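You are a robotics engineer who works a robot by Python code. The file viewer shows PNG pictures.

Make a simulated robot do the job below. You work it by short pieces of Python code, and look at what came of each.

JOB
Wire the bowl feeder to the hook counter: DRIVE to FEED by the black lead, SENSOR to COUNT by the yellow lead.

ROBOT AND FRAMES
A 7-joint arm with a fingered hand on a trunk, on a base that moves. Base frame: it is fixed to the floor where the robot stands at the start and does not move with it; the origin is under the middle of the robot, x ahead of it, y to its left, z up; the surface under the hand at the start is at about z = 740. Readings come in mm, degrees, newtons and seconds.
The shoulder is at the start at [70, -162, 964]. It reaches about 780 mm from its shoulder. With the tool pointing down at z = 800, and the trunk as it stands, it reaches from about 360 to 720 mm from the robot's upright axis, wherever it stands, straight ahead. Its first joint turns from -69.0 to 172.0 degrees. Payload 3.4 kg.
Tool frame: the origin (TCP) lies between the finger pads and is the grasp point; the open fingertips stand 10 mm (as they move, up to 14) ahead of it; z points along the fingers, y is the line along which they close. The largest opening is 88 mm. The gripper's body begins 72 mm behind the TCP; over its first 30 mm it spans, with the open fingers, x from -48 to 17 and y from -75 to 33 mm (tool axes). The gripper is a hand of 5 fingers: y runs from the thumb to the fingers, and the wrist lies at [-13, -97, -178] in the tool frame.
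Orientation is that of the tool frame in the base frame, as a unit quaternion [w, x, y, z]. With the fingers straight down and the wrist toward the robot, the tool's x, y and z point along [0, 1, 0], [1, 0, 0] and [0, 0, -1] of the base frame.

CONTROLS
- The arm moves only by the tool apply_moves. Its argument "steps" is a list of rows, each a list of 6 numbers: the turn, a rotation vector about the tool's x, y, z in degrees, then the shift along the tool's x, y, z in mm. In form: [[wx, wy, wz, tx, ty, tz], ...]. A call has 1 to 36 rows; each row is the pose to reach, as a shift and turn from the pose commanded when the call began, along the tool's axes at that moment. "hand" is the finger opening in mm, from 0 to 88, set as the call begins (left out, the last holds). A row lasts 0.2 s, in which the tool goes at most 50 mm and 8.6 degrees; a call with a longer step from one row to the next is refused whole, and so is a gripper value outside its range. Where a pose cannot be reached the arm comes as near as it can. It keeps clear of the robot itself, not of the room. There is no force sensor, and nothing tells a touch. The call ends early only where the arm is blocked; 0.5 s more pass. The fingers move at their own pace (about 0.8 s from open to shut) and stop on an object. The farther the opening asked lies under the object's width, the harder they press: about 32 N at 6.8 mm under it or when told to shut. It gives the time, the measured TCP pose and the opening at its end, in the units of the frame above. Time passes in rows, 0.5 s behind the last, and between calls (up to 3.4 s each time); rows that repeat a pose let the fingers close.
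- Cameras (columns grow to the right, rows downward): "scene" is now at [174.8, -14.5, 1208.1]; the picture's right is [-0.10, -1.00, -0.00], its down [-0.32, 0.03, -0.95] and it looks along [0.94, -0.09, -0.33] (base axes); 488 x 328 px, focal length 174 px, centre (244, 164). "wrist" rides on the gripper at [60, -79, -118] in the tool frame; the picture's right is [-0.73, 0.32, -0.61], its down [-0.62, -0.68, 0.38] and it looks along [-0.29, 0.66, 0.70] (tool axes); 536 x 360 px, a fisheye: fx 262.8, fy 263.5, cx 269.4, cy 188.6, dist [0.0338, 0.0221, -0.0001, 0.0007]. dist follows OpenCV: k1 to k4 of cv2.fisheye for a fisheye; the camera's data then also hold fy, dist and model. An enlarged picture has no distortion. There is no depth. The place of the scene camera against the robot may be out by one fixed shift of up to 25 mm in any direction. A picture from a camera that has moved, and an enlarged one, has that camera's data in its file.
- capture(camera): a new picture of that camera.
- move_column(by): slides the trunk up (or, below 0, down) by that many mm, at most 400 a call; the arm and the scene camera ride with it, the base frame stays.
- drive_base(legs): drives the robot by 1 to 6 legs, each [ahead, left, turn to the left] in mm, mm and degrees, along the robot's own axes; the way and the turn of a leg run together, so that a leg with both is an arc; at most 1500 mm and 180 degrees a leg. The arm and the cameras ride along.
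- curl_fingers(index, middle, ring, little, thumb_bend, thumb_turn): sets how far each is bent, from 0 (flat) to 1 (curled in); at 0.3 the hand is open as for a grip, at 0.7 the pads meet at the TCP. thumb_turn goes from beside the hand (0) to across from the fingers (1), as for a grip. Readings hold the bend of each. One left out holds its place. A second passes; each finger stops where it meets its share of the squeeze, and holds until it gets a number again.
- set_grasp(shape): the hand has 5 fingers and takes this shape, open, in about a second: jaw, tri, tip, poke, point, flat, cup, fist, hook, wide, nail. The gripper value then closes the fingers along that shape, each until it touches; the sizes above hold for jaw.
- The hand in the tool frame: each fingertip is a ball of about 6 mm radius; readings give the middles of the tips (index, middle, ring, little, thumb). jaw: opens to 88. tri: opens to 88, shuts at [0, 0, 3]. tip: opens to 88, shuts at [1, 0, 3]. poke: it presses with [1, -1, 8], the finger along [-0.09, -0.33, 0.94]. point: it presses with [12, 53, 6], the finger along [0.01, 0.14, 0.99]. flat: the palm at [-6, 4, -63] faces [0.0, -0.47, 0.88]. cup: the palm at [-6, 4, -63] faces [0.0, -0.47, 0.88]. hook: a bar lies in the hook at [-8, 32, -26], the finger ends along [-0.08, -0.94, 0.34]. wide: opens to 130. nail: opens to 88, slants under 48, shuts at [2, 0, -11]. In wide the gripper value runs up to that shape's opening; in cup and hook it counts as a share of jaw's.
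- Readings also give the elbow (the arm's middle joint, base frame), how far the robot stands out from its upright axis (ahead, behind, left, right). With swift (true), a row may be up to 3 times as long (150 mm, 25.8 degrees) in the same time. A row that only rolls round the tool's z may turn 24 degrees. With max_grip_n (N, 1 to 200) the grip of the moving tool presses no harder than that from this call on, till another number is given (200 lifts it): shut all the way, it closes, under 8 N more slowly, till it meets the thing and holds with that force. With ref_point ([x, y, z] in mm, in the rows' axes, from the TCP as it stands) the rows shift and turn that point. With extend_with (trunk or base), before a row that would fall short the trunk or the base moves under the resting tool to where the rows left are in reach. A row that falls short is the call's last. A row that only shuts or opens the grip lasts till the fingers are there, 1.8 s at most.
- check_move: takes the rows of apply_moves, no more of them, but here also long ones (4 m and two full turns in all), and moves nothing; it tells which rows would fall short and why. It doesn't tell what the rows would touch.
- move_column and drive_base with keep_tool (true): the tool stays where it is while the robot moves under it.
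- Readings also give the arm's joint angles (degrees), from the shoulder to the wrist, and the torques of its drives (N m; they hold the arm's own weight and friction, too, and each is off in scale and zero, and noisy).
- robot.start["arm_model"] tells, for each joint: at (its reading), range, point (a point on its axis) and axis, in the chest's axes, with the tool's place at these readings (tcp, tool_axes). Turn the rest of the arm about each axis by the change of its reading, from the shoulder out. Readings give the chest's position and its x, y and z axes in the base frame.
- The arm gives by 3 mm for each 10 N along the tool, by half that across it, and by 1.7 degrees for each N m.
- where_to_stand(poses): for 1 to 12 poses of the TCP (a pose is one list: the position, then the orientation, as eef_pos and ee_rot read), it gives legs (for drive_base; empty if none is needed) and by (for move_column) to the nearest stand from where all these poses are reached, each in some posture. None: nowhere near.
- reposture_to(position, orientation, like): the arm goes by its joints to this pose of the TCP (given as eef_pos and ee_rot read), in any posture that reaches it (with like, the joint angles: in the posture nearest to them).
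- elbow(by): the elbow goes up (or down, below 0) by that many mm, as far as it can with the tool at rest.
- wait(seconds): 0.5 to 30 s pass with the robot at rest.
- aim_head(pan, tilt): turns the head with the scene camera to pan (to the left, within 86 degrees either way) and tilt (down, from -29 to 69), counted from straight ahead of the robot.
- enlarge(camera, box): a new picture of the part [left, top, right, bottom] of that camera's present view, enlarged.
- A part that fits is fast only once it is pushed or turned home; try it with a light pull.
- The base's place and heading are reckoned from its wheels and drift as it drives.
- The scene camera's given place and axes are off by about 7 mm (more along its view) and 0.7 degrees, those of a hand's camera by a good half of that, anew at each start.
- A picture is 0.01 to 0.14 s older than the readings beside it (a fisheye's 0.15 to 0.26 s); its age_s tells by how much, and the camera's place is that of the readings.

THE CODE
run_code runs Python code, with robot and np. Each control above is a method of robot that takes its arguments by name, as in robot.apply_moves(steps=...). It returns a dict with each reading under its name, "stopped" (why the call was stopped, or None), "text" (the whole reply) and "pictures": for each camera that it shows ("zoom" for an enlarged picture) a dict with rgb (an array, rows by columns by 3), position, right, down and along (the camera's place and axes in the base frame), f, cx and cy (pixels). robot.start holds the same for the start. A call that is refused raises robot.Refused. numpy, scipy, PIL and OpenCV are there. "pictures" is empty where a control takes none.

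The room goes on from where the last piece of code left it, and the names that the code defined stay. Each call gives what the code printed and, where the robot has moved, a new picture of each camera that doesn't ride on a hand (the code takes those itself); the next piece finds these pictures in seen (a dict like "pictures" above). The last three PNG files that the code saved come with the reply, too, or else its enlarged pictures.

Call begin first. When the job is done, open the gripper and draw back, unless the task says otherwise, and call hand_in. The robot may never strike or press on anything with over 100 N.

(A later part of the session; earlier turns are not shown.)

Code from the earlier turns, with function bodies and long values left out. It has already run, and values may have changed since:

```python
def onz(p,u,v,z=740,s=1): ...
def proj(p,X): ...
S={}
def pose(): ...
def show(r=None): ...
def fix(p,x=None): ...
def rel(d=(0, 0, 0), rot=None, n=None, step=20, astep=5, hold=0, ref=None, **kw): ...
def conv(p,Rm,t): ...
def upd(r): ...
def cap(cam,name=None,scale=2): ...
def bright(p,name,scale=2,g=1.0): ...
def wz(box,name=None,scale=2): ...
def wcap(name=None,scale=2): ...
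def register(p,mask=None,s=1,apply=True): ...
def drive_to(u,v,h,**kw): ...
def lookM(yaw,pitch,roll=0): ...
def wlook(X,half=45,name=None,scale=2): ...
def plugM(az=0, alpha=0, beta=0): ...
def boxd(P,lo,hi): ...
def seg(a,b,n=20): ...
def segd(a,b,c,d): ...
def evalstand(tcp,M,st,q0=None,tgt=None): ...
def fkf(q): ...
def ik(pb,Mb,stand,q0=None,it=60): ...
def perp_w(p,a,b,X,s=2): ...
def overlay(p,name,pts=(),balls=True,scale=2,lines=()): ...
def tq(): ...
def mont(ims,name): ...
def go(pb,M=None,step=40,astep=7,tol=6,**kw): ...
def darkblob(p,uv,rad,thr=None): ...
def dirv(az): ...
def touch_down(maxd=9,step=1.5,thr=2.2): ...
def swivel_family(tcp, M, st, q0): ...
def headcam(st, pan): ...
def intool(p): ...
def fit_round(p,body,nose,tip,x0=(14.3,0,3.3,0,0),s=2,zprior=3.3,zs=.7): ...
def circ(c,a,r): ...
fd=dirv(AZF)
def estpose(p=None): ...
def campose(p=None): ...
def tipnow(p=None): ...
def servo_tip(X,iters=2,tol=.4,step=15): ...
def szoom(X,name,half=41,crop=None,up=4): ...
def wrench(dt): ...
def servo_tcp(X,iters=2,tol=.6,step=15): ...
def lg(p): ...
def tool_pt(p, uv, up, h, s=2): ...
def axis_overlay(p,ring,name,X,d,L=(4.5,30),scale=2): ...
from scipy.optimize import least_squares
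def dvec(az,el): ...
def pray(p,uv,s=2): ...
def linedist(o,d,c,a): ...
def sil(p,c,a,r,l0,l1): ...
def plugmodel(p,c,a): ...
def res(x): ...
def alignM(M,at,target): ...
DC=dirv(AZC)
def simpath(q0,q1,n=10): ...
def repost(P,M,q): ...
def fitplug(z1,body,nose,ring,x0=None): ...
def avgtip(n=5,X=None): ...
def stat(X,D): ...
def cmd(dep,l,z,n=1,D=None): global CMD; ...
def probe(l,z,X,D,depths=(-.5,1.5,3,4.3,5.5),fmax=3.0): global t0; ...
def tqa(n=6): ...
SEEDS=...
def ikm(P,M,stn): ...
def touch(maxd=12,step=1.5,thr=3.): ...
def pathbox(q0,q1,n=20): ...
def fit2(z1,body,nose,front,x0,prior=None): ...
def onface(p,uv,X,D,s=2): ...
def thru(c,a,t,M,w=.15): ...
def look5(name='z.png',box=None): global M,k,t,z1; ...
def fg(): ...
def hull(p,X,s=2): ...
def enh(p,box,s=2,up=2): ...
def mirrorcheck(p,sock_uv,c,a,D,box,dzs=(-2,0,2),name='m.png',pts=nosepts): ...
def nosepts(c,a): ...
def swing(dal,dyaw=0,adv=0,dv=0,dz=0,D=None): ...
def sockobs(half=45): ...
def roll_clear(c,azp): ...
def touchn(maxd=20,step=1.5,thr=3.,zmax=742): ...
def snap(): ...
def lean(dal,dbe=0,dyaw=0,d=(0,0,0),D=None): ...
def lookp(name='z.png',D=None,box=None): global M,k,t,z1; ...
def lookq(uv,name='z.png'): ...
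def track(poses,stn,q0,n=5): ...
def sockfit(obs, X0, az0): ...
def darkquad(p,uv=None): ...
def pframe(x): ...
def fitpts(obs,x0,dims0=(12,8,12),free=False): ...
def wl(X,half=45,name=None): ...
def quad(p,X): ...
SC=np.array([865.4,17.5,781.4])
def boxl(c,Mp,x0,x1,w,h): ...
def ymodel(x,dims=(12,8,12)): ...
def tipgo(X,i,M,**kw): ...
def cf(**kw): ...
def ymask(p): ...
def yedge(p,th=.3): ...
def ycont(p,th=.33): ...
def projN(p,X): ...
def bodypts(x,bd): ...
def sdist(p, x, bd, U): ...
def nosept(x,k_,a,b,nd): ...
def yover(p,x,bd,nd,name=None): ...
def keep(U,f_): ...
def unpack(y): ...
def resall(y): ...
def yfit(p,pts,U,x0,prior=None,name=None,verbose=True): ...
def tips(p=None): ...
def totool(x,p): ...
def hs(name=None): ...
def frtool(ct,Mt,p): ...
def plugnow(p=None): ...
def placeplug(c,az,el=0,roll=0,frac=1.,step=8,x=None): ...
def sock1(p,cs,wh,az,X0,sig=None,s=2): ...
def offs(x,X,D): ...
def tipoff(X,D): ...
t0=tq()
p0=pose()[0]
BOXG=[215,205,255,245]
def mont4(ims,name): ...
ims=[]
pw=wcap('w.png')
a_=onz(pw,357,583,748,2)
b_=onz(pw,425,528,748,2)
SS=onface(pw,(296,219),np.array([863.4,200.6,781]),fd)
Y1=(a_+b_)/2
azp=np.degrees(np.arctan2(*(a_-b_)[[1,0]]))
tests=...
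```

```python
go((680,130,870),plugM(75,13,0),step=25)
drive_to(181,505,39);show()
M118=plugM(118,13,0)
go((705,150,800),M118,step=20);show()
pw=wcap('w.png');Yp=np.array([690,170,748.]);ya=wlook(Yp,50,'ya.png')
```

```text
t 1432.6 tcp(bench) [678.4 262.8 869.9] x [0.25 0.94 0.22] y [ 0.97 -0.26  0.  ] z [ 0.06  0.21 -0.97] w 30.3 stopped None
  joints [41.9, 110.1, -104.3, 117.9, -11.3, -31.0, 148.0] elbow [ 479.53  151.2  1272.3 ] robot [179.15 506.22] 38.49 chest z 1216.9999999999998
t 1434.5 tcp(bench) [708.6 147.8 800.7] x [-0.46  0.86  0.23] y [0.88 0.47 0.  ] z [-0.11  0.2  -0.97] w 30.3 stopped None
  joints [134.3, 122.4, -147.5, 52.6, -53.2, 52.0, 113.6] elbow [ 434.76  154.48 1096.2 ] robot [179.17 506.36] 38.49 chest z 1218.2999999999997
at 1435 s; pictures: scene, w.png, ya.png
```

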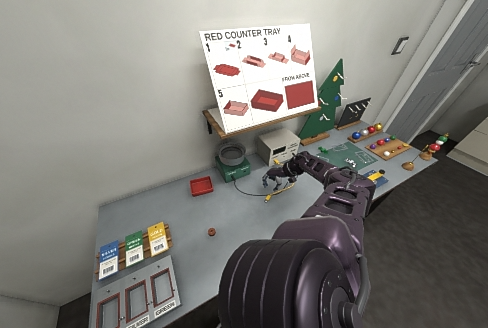

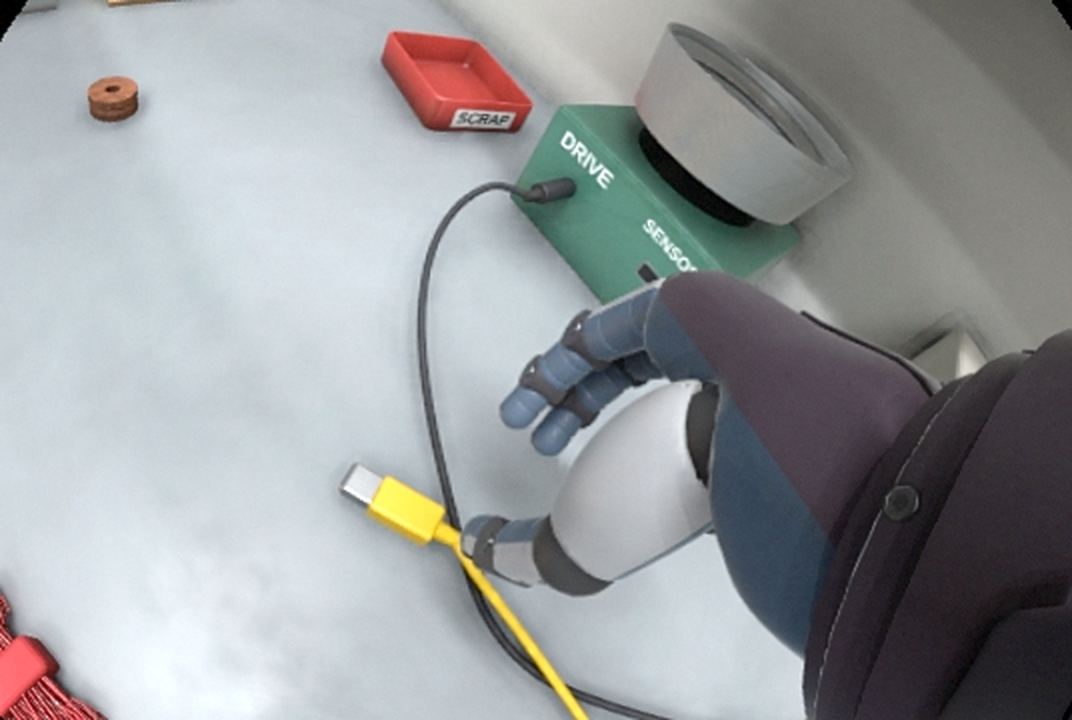

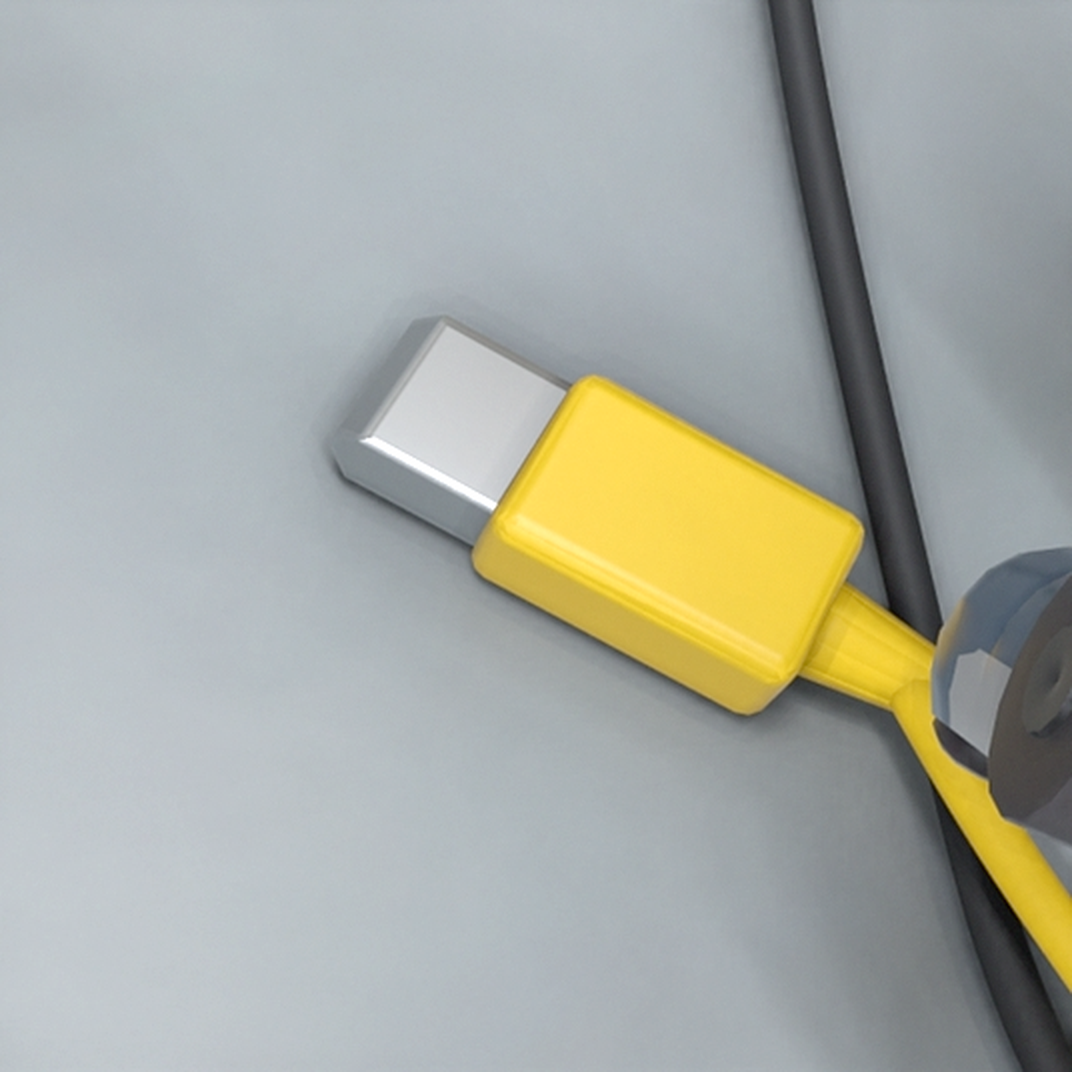

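```python
xa=yfit(ya,[((1,1,1),(361,439)),((1,-1,1),(445,316)),((1,1,-1),(344,476))],[(472,558),(485,578),(600,641),(735,711),(760,712),(864,535),(852,515),(720,440),(603,378),(585,376)],np.r_[688,175,747,120,0,0],lambda x:[(x[2]-747)*.3],'o.png')
x,y,h=S['robot x, y, heading'];stn=(x,y,h,S['chest position'][2])
cY=xa[:3];aY=dvec(xa[3],0);Pk=cY-15.5*aY;Pk[2]=752
for sd in list(SEEDS)+[[41,89,-77,100,32,-50,91],[30,85,-80,85,90,-25,0],[20,80,-60,80,40,-30,60]]:
    q,e,pts,m=ik(Pk,plugM(xa[3],13,0),stn,sd,it=50)
    if e<1:
        path=[(Pk,xa[3],13,0),(Pk+[10,0,38],xa[3]-10,13,0),((730,190,790),60,13,0),((790,200,786),1,13,0),((850,200,786),1,13,0)]
        out,q2=track(path,stn,q,n=8);print(q.round(0),round(m),pts[3].round(0),out,q2.round(0))
```

```text
fit [687.84 175.51 745.58 118.41  -0.34   0.68] maxres 1.3
[ 156.  134. -136.   43.   96.  -63.  -69.] 11 [ 433.  200. 1029.] [(0, 11), (0, 13), (0, 6), (79, 0), (207, 0)] [ 170.  137. -147.   59.   -7.  -81.  100.]
[  21.   76. -120.   43.   63.   55.   64.] 26 [ 533.  208. 1121.] [(0, 28), (0, 39), (0, 2), (353, 0), (0, 19)] [  32.   28.   60.   46.  132.   62. -100.]
[-11.  76. -67.  43.  37.  48.  71.] 33 [ 510.  189. 1120.] [(0, 33), (0, 40), (0, 4), (0, 1), (0, 22)] [  35.   26.   66.   46.  126.   59. -102.]
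[-14.  76. -62.  43.  34.  48.  72.] 33 [ 507.  188. 1120.] [(0, 33), (0, 40), (0, 4), (0, 3), (0, 22)] [  36.   26.   67.   46.  125.   59. -103.]
[ 156.  133. -138.   43.  -82.   63.  111.] 9 [ 433.  199. 1031.] [(0, 11), (0, 13), (233, 0), (466, 0), (443, 0)] [ 170.  147. -122.   72. -164.   64.  172.]
[ 155.  133. -138.   43.  -81.   62.  111.] 9 [ 433.  198. 1032.] [(0, 11), (0, 13), (233, 0), (466, 0), (443, 0)] [ 170.  147. -122.   72. -164.   64.  172.]
[-34.  59.  12.  43. 140. -49. -78.] 24 [ 449.  175. 1075.] [(0, 29), (0, 20), (0, 26), (5, 0), (0, 12)] [ 24.  33.  41.  46. -29. -69.  89.]
[ -8.  77. -73.  43.  40.  49.  70.] 32 [ 513.  191. 1121.] [(0, 32), (0, 40), (0, 4), (2, 0), (0, 21)] [  35.   27.   65.   46.  127.   60. -102.]
at 1435 s; pictures: o.png
```

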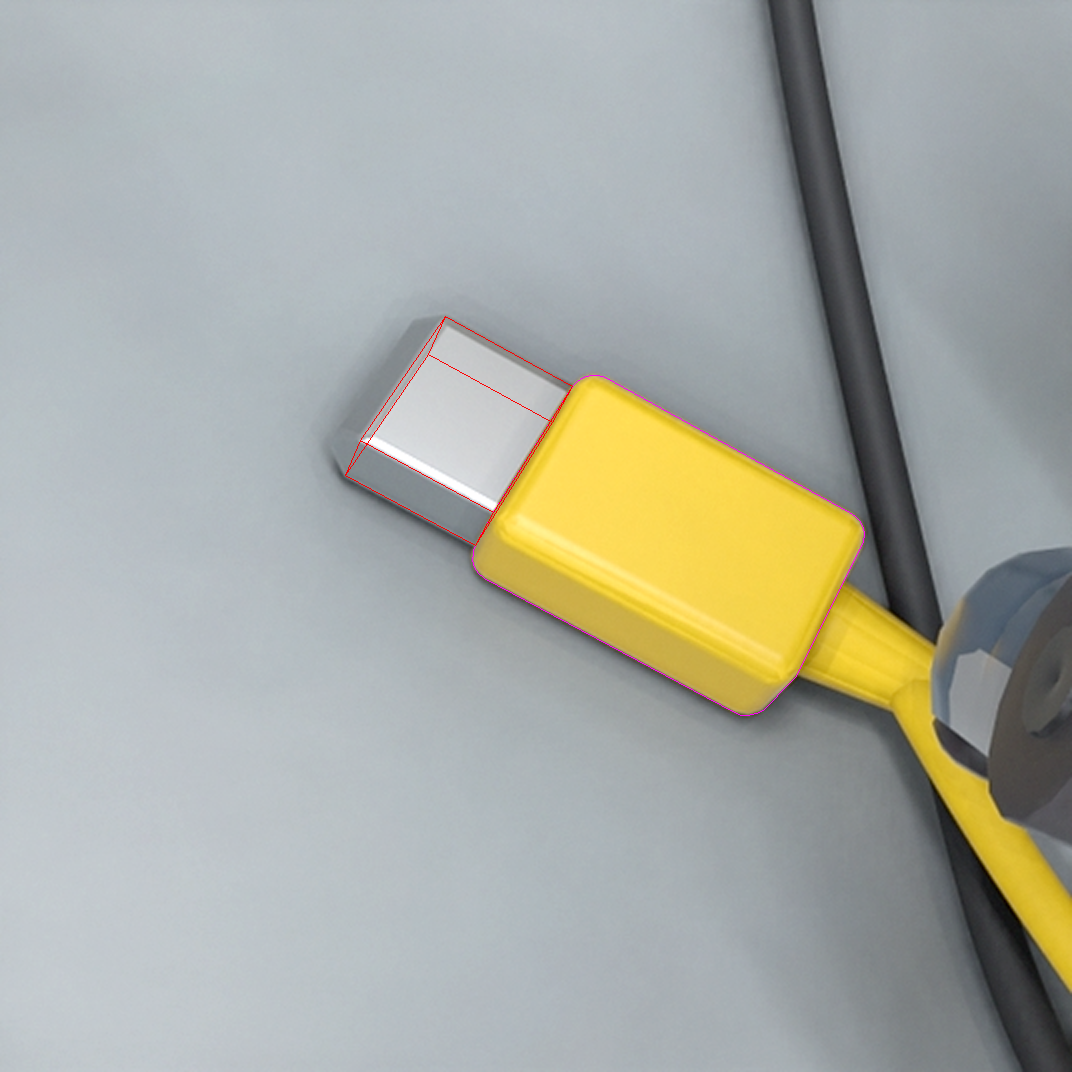

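```python
path=[(Pk,118.4,13,0),(Pk+[10,10,38],105,13,0),((730,200,790),60,13,0),((770,200,786),25,11,0),((810,200,786),1,11,0),((850,200,786),1,11,0)]
for stn_ in [(181,330,39,1218),(181,380,39,1218),(181,420,39,1218),(181,450,39,1218),(181,420,25,1218),(181,400,20,1218),(181,450,45,1180),(181,420,39,1260),(150,420,30,1218),(150,380,20,1218)]:
    q,e,pts,m=ik(np.array([850,200,786.]),plugM(1,11,0),stn_,[43,74,-91,55,57,-58,138],it=60)
    out,q2=track(path[::-1],stn_,q,n=8);print(stn_,q.round(0),out,q2.round(0))
```

```text
(181, 330, 39, 1218) [  65.   52. -109.   53.   65.  -71.  150.] [(0, 12), (0, 9), (0, 11), (0, 24), (0, 12), (162, 0)] [ 24.  85. -91.  86. -97. -16. 172.]
(181, 380, 39, 1218) [  61.   58. -103.   54.   62.  -69.  146.] [(0, 14), (0, 11), (0, 15), (0, 21), (100, 0), (246, 0)] [  67.   84. -145.   79. -106.  -28.  172.]
(181, 420, 39, 1218) [ 56.  62. -98.  53.  60. -66. 143.] [(0, 16), (0, 14), (0, 18), (0, 18), (228, 0), (295, 0)] [  60.   84. -141.   72. -114.  -34.  172.]
(181, 450, 39, 1218) [ 53.  64. -96.  51.  60. -64. 140.] [(0, 19), (0, 16), (0, 20), (0, 13), (28, 0), (0, 6)] [ 149.  138. -141.   63.  -86.   54.  126.]
(181, 420, 25, 1218) [  63.   41. -101.   40.   58.  -69.  136.] [(0, 15), (0, 12), (0, 16), (0, 36), (0, 38), (0, 61)] [  3.  74. -49.  71. -26.  20. 111.]
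(181, 400, 20, 1218) [ 64.  29. -99.  30.  56. -70. 132.] [(0, 13), (0, 10), (0, 15), (0, 32), (0, 33), (0, 48)] [ 46.  72. -99.  74.  -1.  14.  95.]
(181, 450, 45, 1180) [ 52.  77. -94.  62.  61. -66. 142.] [(0, 16), (0, 14), (0, 19), (0, 14), (0, 8), (0, 4)] [ 122.  130. -143.   70.  -56.   40.  122.]
(181, 420, 39, 1260) [ 49.  53. -93.  38.  60. -61. 138.] [(0, 21), (0, 18), (0, 16), (0, 12), (237, 0), (288, 0)] [  50.   72. -147.   61.  -99.  -45.  172.]
(150, 420, 30, 1218) [ 59.  34. -87.  12.  57. -62. 119.] [(2, 10), (0, 12), (0, 20), (0, 37), (0, 30), (0, 53)] [-10.  69. -25.  63. -40.  28. 119.]
(150, 380, 20, 1218) [ 63.  15. -91.   3.  53. -63. 119.] [(21, 1), (0, 10), (0, 16), (0, 33), (0, 25), (0, 34)] [  58.   66. -113.   68.    8.   15.   92.]
at 1435 s; pictures: none, as the robot has not moved
```

```python
go((660,220,900),plugM(100,13,0),step=25);show()
drive_to(181,410,23);show()
x,y,h=S['robot x, y, heading'];stn=(x,y,h,S['chest position'][2])
P1=np.array([680,170,880.]);M1=plugM(110,13,0);q0=np.array(S['joint angles'])
q,e,pts,m=ik(P1,M1,stn,[30,80,-80,90,-10,5,100],it=30);print(q.round(0),e,m);A=pathbox(q0,q)
```

```text
t 1437.3 tcp(bench) [656.7 221.  898.8] x [-0.18  0.96  0.23] y [ 0.98  0.18 -0.  ] z [-0.04  0.22 -0.97] w 30.3 stopped None
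  joints [76.5, 125.7, -120.6, 106.8, -66.8, 10.6, 167.4] elbow [ 378.6   116.57 1245.2 ] robot [179.17 506.36] 38.49 chest z 1223.3999999999999
t 1439.5 tcp(bench) [562.3   7.4 899.1] x [0.1  0.97 0.22] y [ 1.  -0.1 -0. ] z [ 0.02  0.22 -0.97] w 30.3 stopped None
  joints [74.8, 125.3, -120.1, 107.3, -67.1, 9.2, 168.6] elbow [ 270.2   -15.98 1250.2 ] robot [183.8 409.4] 22.99 chest z 1224.6999999999998
[-11.  99. -39. 104. -23.   1. 130.] 1.3363820074483937e-10 40.333173000247925
tcp [561.   4. 879.] [682. 169. 945.]
wrist [ 493.  -28. 1007.] [ 634.  107. 1076.]
elbow [ 269.  -19. 1252.] [ 455.   15. 1305.]
cam [ 486.   47. 1013.] [ 595.  171. 1070.]
at 1439 s; pictures: scene
```

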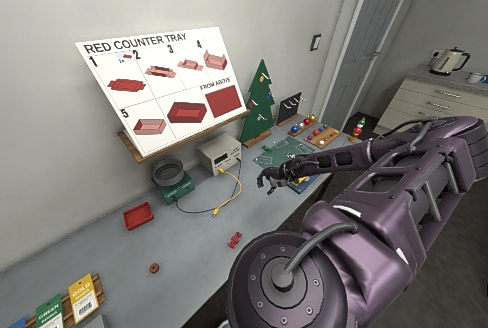

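```python
repost(P1,M1,q);show()
go((720,200,830),plugM(60,13,0),step=20);show()
M11=plugM(1,11,0)
go((770,200,800),plugM(25,11,0),step=20)
go((780,200,790),M11,step=20);show()
SS=np.array([863.4,199,781]);V=[wl(SS,20)]
for P in [(775,130,800),(812,170,790),(785,260,790)]:
    go(P,M11,step=20);V.append(wl(SS,20))
show()
mont4([p['rgb'] for p in V],'m.png')
```

```text
t 1443.0 tcp(bench) [680.5 169.5 880. ] x [-0.34  0.92  0.22] y [0.94 0.34 0.  ] z [-0.07  0.21 -0.98] w 30.3 stopped None
  joints [-9.6, 100.2, -40.5, 105.0, -39.8, 0.2, 147.6] elbow [ 454.14   16.59 1253.8 ] robot [183.8 409.4] 22.99 chest z 1222.2999999999997
t 1445.7 tcp(bench) [720.6 200.  830.4] x [0.49 0.84 0.23] y [ 0.86 -0.5  -0.01] z [ 0.11  0.2  -0.97] w 30.3 stopped None
  joints [-9.2, 63.2, -15.2, 108.2, 18.0, -61.3, 95.4] elbow [ 420.55   38.92 1078.  ] robot [183.8 409.4] 22.99 chest z 1224.3999999999999
t 1449.2 tcp(bench) [780.7 201.1 790.4] x [0.98 0.02 0.19] y [ 0.02 -1.    0.  ] z [ 0.19  0.   -0.98] w 30.3 stopped None
  joints [61.3, 50.9, -98.3, 72.4, 48.8, -81.3, 153.6] elbow [ 567.58  156.96 1113.9 ] robot [183.8 409.4] 22.99 chest z 1221.3999999999999
t 1455.5 tcp(bench) [784.6 260.4 791. ] x [0.98 0.01 0.19] y [ 0.01 -1.   -0.  ] z [ 0.19  0.   -0.98] w 30.3 stopped None
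  joints [71.4, 41.6, -114.7, 69.9, 59.4, -79.0, 160.6] elbow [ 599.3   208.16 1130.7 ] robot [183.8 409.4] 22.99 chest z 1221.4999999999998
at 1456 s; pictures: scene, m.png
```

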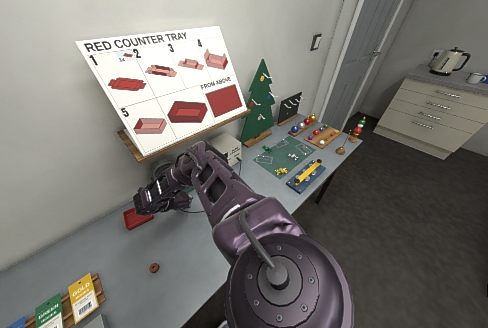

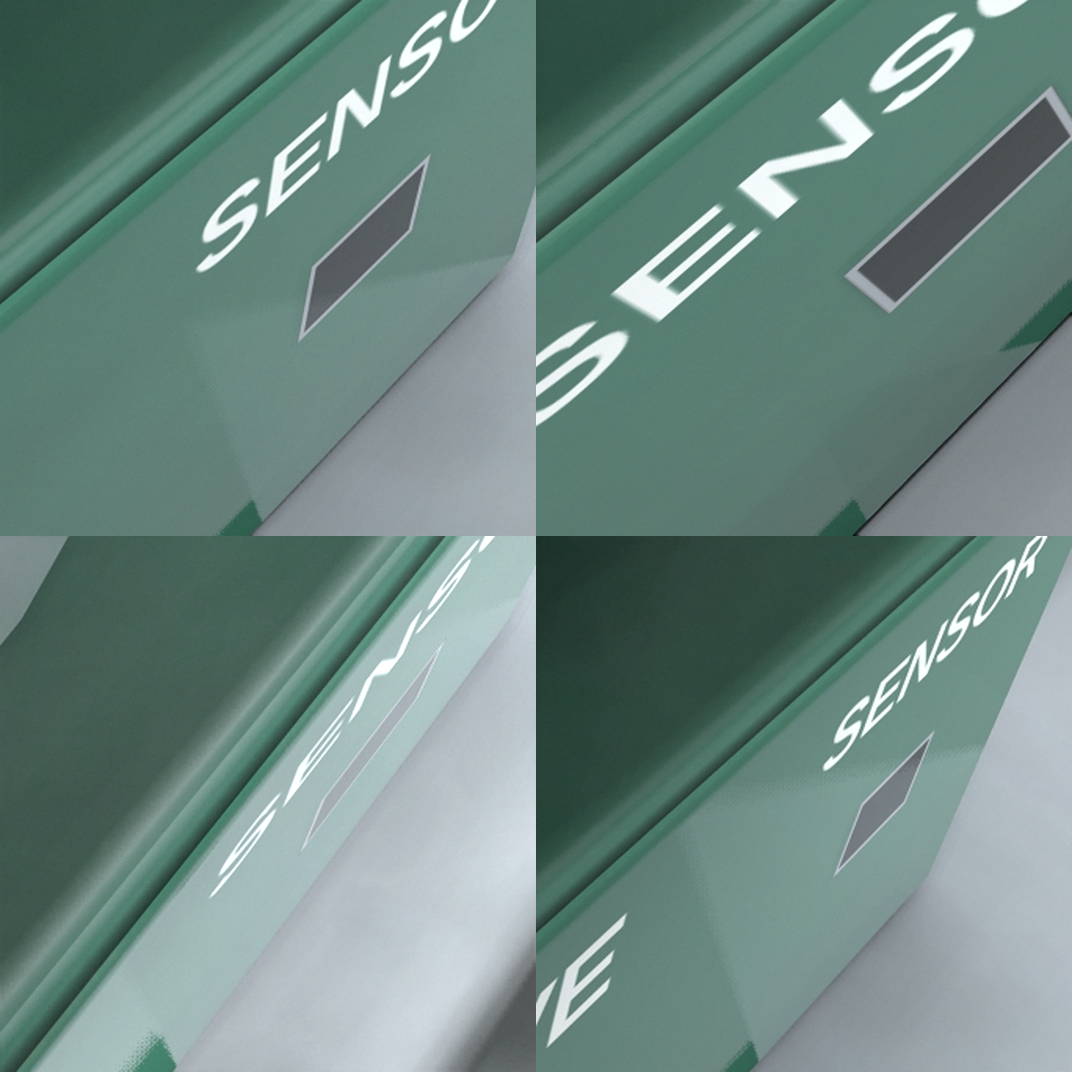

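```python
obsS=[(V[0],[(313,267),(431,153),(413,229),(298,344)]),(V[1],[(307,275),(516,85),(547,131),(353,314)]),(V[2],[(320,267),(443,105),(424,157),(301,317)]),(V[3],[(323,269),(398,194),(371,266),(297,343)])]
xs2=sockfit(obsS,SS,1.0)
def sockfit_free(obs,X0,az0,wh):
    # each view may shift freely: gives the face's azimuth alone
    def res(x):
        L=np.array([-np.sin(np.radians(x[0])),np.cos(np.radians(x[0])),0]);Z=np.array([0,0,1.]);r=[]
        for i,(p,cs) in enumerate(obs):
            for (a,b),uv in zip([(1,1),(-1,1),(-1,-1),(1,-1)],cs): r+=list(proj(p,x[1+3*i:4+3*i]+a*wh[0]/2*L+b*wh[1]/2*Z)-uv)
        return r
    f=least_squares(res,np.r_[az0,np.tile(X0,len(obs))]);print(f.x[0],f.x[1:].reshape(-1,3),np.abs(f.fun).max())
sockfit_free(obsS,xs2[:3],1,(14.2,10.4))
go((760,215,810),plugM(25,11,0),step=20)
go((720,190,810),plugM(65,13,0),step=20);show()
go((700,150,800),plugM(118,13,0),step=20,astep=5);show()
ya=wl(Yp,50,'ya.png');pw=wcap('w.png')
```

```text
[860.34 192.81 781.18   0.75  14.23  10.25] res per view [[0.46, 0.25], [0.0, 0.07], [0.62, 0.24], [-1.12, -0.59]]
0.6339841944618912 [[860.57 193.28 781.86]
 [860.34 192.79 781.32]
 [861.09 192.16 779.25]
 [859.13 193.02 781.57]] 5.035131980950268
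t 1459.0 tcp(bench) [721.5 188.9 809.5] x [0.41 0.88 0.23] y [ 0.9  -0.43  0.  ] z [ 0.1   0.2  -0.97] w 30.3 stopped None
  joints [70.5, 77.6, -120.6, 104.1, 11.0, -44.0, 132.5] elbow [ 500.94   47.98 1176.9 ] robot [183.8 409.4] 22.99 chest z 1221.7999999999997
t 1461.6 tcp(bench) [699.8 149.4 800. ] x [-0.46  0.86  0.22] y [0.88 0.47 0.  ] z [-0.1   0.2  -0.97] w 30.3 stopped None
  joints [24.5, 82.2, -71.9, 81.0, -22.1, 15.8, 114.0] elbow [ 461.79   23.23 1165.5 ] robot [183.8 409.4] 22.99 chest z 1223.3999999999999
at 1463 s; pictures: scene, ya.png, w.png
```

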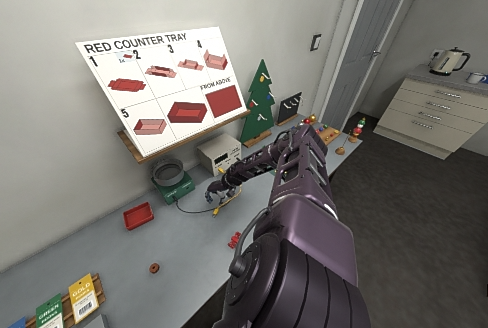

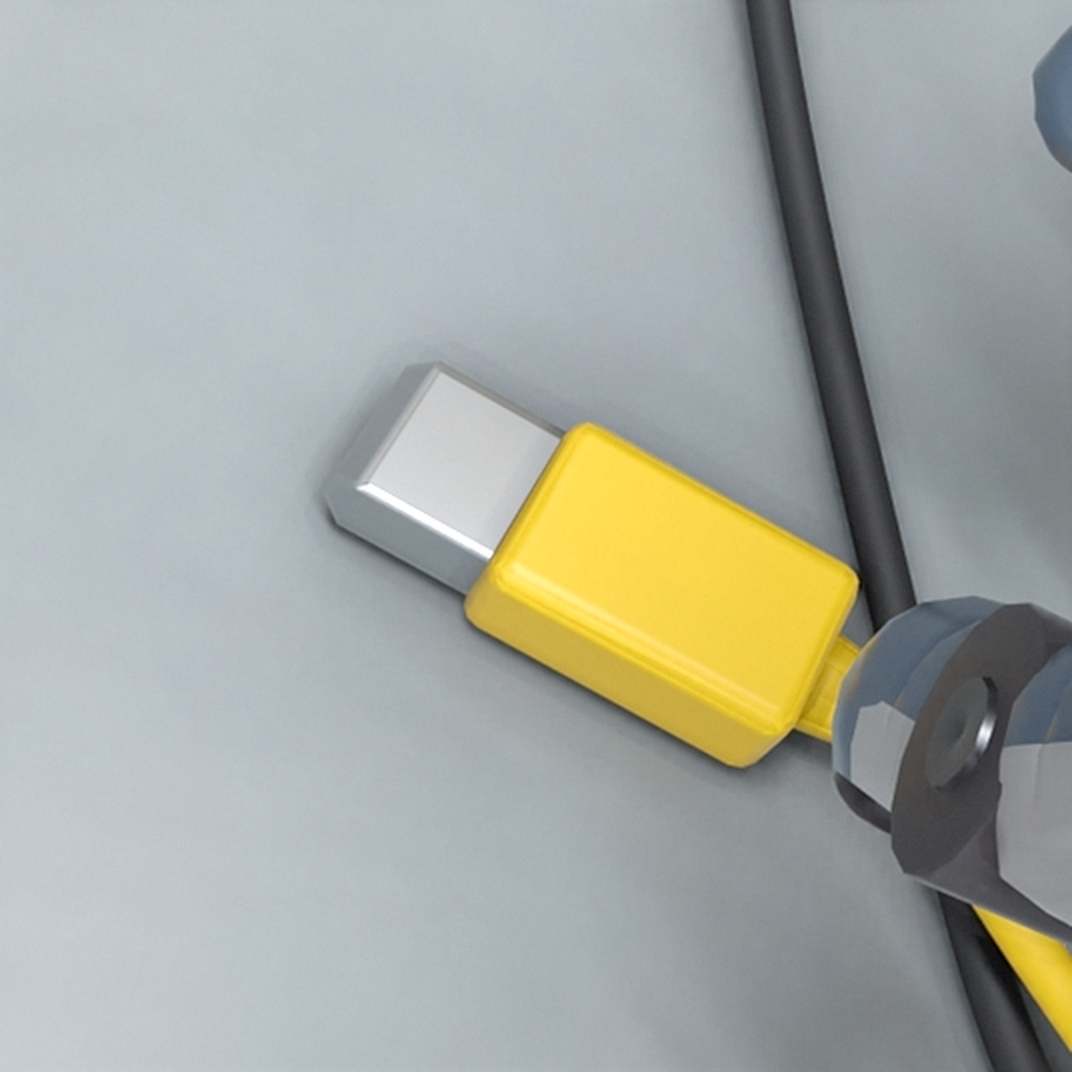

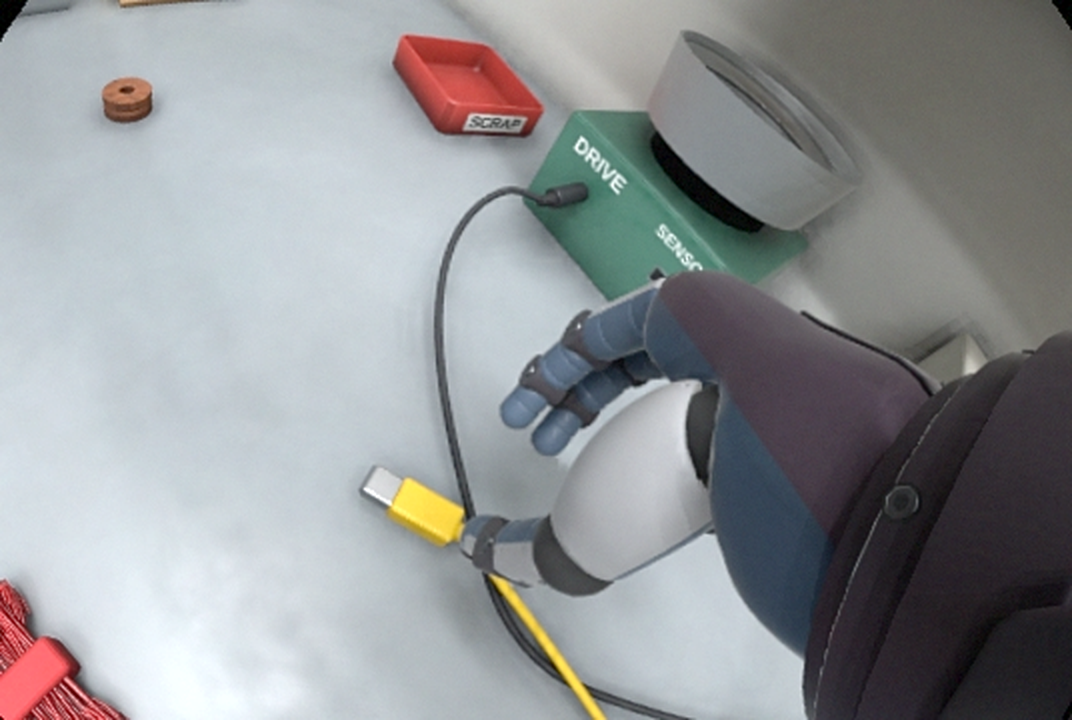

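```python
SS=np.array([860.3,192.8,781.2]);AZS=0.7;DS=dvec(AZS,0);LS=np.cross([0,0,1],DS)
xa=yfit(ya,[((1,1,1),(356,487)),((1,-1,1),(438,362)),((1,1,-1),(338,525))],[(464,607),(477,628),(595,694),(728,764),(753,764),(859,583),(847,563),(715,487),(598,425),(580,423)],np.r_[685,172,747,118,0,0],lambda x:[(x[2]-747)*.5])
cY=xa[:3].copy();cY[2]=746.9;aY=dvec(xa[3],0);lY=np.cross([0,0,1],aY);Mg=plugM(xa[3],13,0)
for uv in [(768,0),(815,300),(880,560)]: print('cable in plug frame',((onz(ya,*uv,743,2)-cY)@np.c_[aY,lY]).round(1))
bias=campose(ya)[0]-ya['tcp'][0];print(bias)
rel((0,0,0),n=1,hold=3,hand=22);fg()
def gripTCP(back,z=751.8): 
    P=cY-back*aY-np.array([1,-.4,0]);P[2]=z;return P
go(gripTCP(1,775),Mg,step=10);go(gripTCP(1,755),Mg,step=5);print(((tips()-cY)@np.c_[aY,lY,[0,0,1]]).round(1))
y1=wl(Yp,50,'y1.png')
```

```text
fit [685.56 172.5  745.82 118.62  -0.12   1.66] maxres 1.0
cable in plug frame [  3.9 -54.8]
cable in plug frame [-12.9 -30.4]
cable in plug frame [-27.7 -12.5]
[-0.1  -0.1  -0.24]
[7.9, 16.6, 3.4] [-7.7, 16.8, 3.9] [0.3, -17.1, 2.3] 20.1 [24.6, 82.3, -72.1, 81.0, -22.2, 15.7, 114.2]
[[ 10.3 -16.4   7.9]
 [ -4.8 -16.7   3.9]
 [  2.5  17.2   7.2]]
at 1467 s; pictures: scene, y1.png
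```

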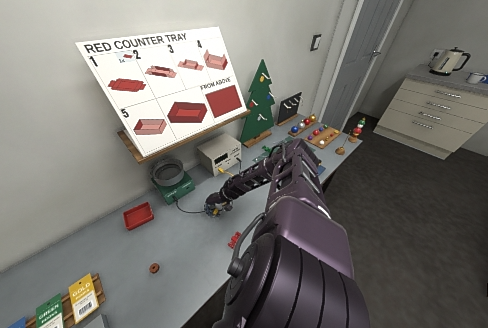

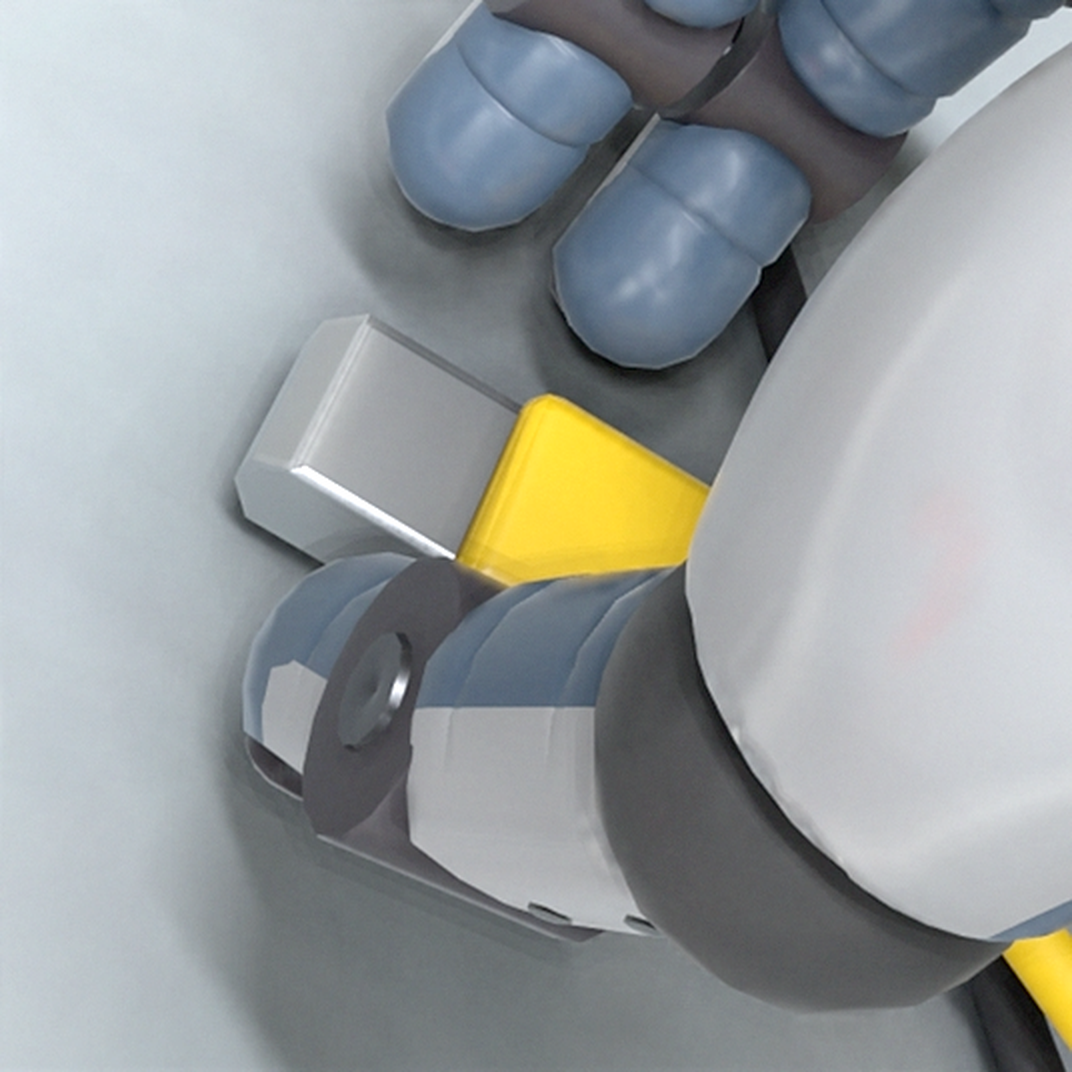

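```python
t0=tq()
for i in range(5):
    rel((0,0,-1),n=1);F_=wrench(tq()-t0);print(tips()[:,2].round(1),F_.round(1))
    if F_[2]>2.5 or tips()[1,2]<747.2: break
rel((0,0,.5),n=1)
rel(-19*aY,step=3);print(((tips()-cY)@np.c_[aY,lY,[0,0,1]]).round(1),wrench(tq()-t0).round(1))
y2=hs('y2.png')
```

```text
[752.7 748.7 752. ] [-0.5 -0.6  1. ]
[752.2 748.2 751.5] [-0.9 -1.2  1. ]
[751.1 747.7 750.4] [-1.1 -1.5  3.8]
[[ -9.3 -17.5   4.8]
 [-23.9 -16.7   1.3]
 [-17.1  16.2   4. ]] [0.1 0.4 0.7]
at 1472 s; pictures: scene, y2.png
```

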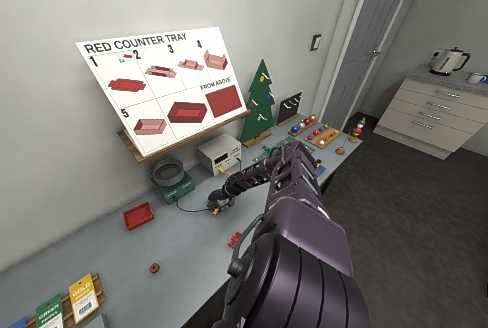

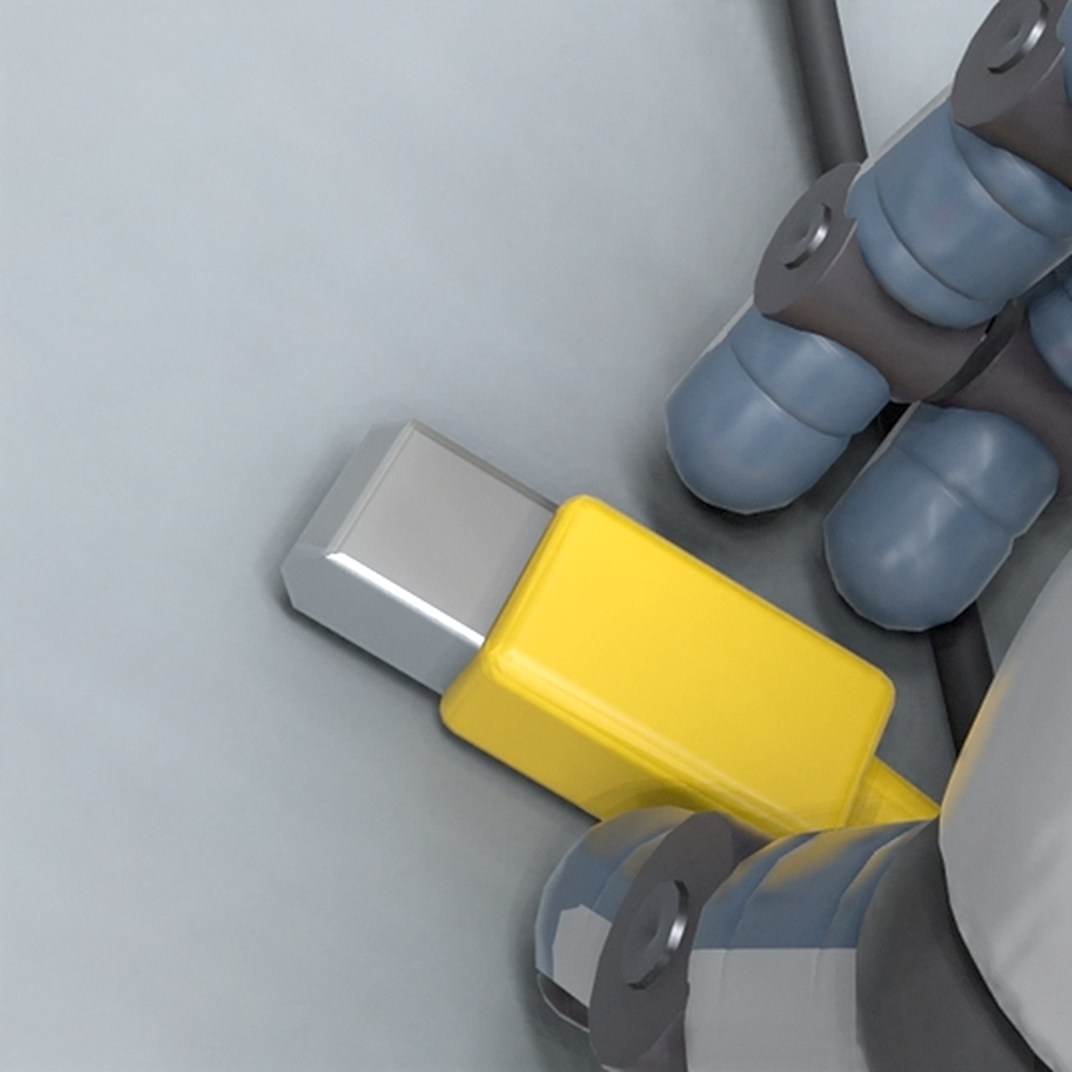

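```python
rel(2*aY+1.2*lY+[0,0,-1],n=2);print(((tips()-cY)@np.c_[aY,lY,[0,0,1]]).round(1),wrench(tq()-t0).round(1))
rel((0,0,0),n=1,hold=3,hand=0,max_grip_n=14);fg();ims=[hs()['rgb']]
rel((0,0,18),step=4);fg();ims.append(hs()['rgb'])
rel((5,5,18),step=6);fg();ims.append(hs()['rgb']);mont4(ims,'m.png');pw=wcap('w.png');show()
```

```text
[[ -6.7 -15.4   3.7]
 [-21.  -14.6   0.6]
 [-14.4  18.2   3. ]] [1.2 0.  0.6]
[7.3, 9.1, 4.0] [-8.2, 10.6, 2.4] [-0.9, -12.6, 1.7] 9.1 [18.0, 74.4, -67.0, 73.4, -17.3, 16.4, 104.7]
[5.6, 9.1, 3.9] [-6.9, 10.2, 3.0] [-0.9, -13.9, 2.4] 9.6 [19.7, 77.6, -68.7, 77.6, -18.3, 15.2, 107.3]
[6.4, 9.1, 3.4] [-6.9, 10.2, 3.0] [-0.9, -13.9, 2.4] 9.7 [25.0, 80.1, -73.0, 81.0, -23.1, 14.3, 113.9]
t 1479.6 tcp(bench) [696.4 163.5 786.9] x [-0.47  0.85  0.23] y [0.88 0.48 0.  ] z [-0.11  0.2  -0.97] w 9.7 stopped None
  joints [25.0, 80.1, -72.9, 80.9, -23.0, 14.4, 113.9] elbow [ 466.35   30.19 1154.  ] robot [183.8 409.4] 22.99 chest z 1223.3999999999999
at 1480 s; pictures: scene, m.png, w.png
```

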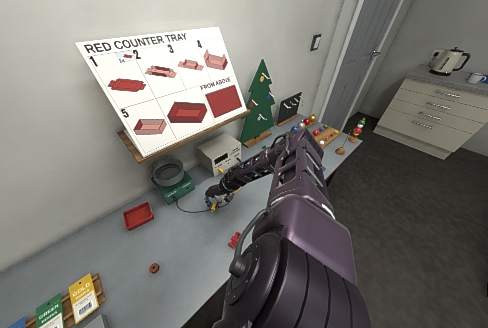

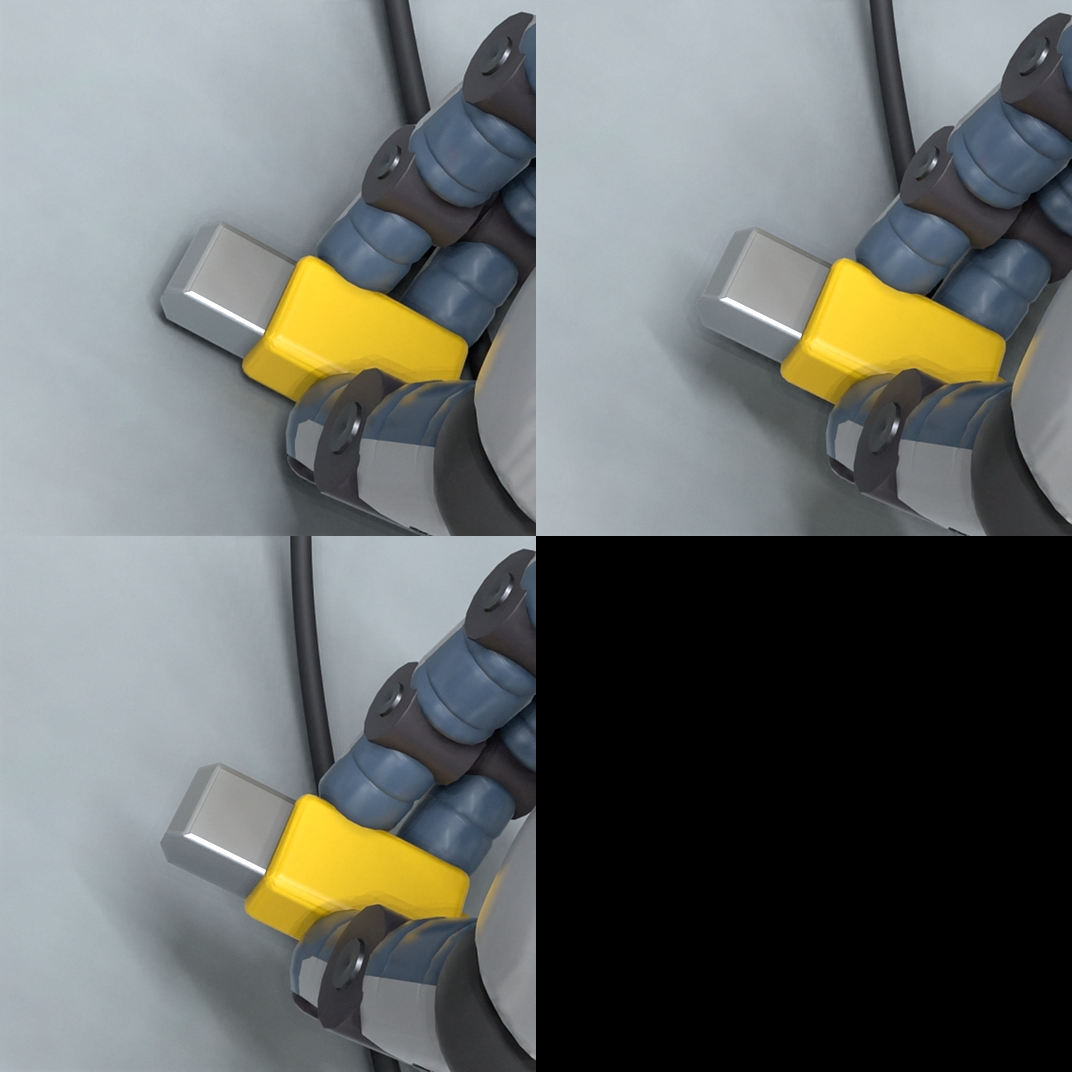

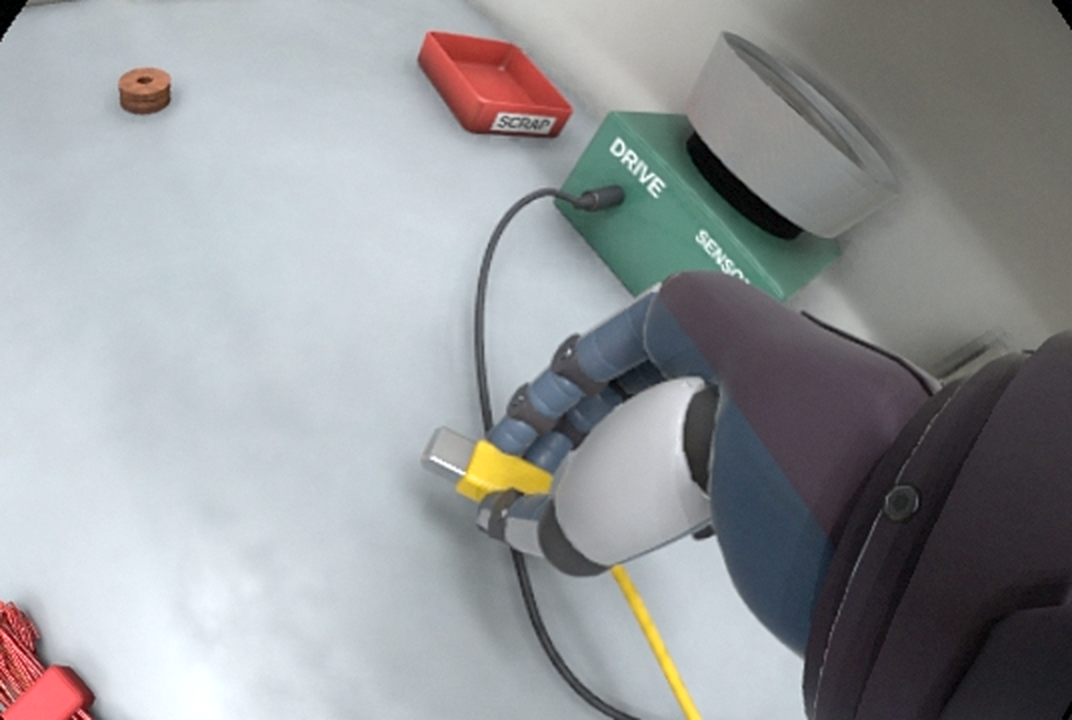

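```python
go((725,185,792),plugM(65,13,0),step=12,astep=5);fg()
go((765,192,790),plugM(25,12,0),step=12,astep=5);fg()
go((798,192,786),plugM(0.7,12,0),step=12,astep=5);fg();show()
h1=hs('h.png');s1=wlook(SS,22,'s.png');pw=fix(cap('wrist'));bright(pw,'w.png')
```

```text
[6.4, 7.8, 3.2] [-7.8, 10.3, 2.9] [-1.0, -13.5, 2.6] 8.0 [62.2, 75.1, -114.3, 99.3, 8.9, -42.3, 134.0]
[6.4, 7.8, 3.2] [-7.8, 10.3, 2.9] [-1.0, -13.5, 2.6] 8.0 [64.1, 60.8, -108.6, 87.8, 35.4, -68.2, 148.6]
[6.4, 7.8, 3.2] [-7.8, 10.3, 2.9] [-1.0, -13.5, 2.6] 8.0 [63.8, 49.1, -103.8, 66.2, 51.4, -75.8, 152.8]
t 1485.9 tcp(bench) [797.3 189.5 786.8] x [0.98 0.01 0.21] y [ 0.01 -1.    0.  ] z [ 0.21  0.   -0.98] w 8.0 stopped None
  joints [63.8, 49.1, -103.8, 66.2, 51.4, -75.8, 152.8] elbow [ 579.02  167.75 1117.5 ] robot [183.8 409.4] 22.99 chest z 1224.9999999999998
at 1487 s; pictures: scene, h.png, s.png, w.png
```

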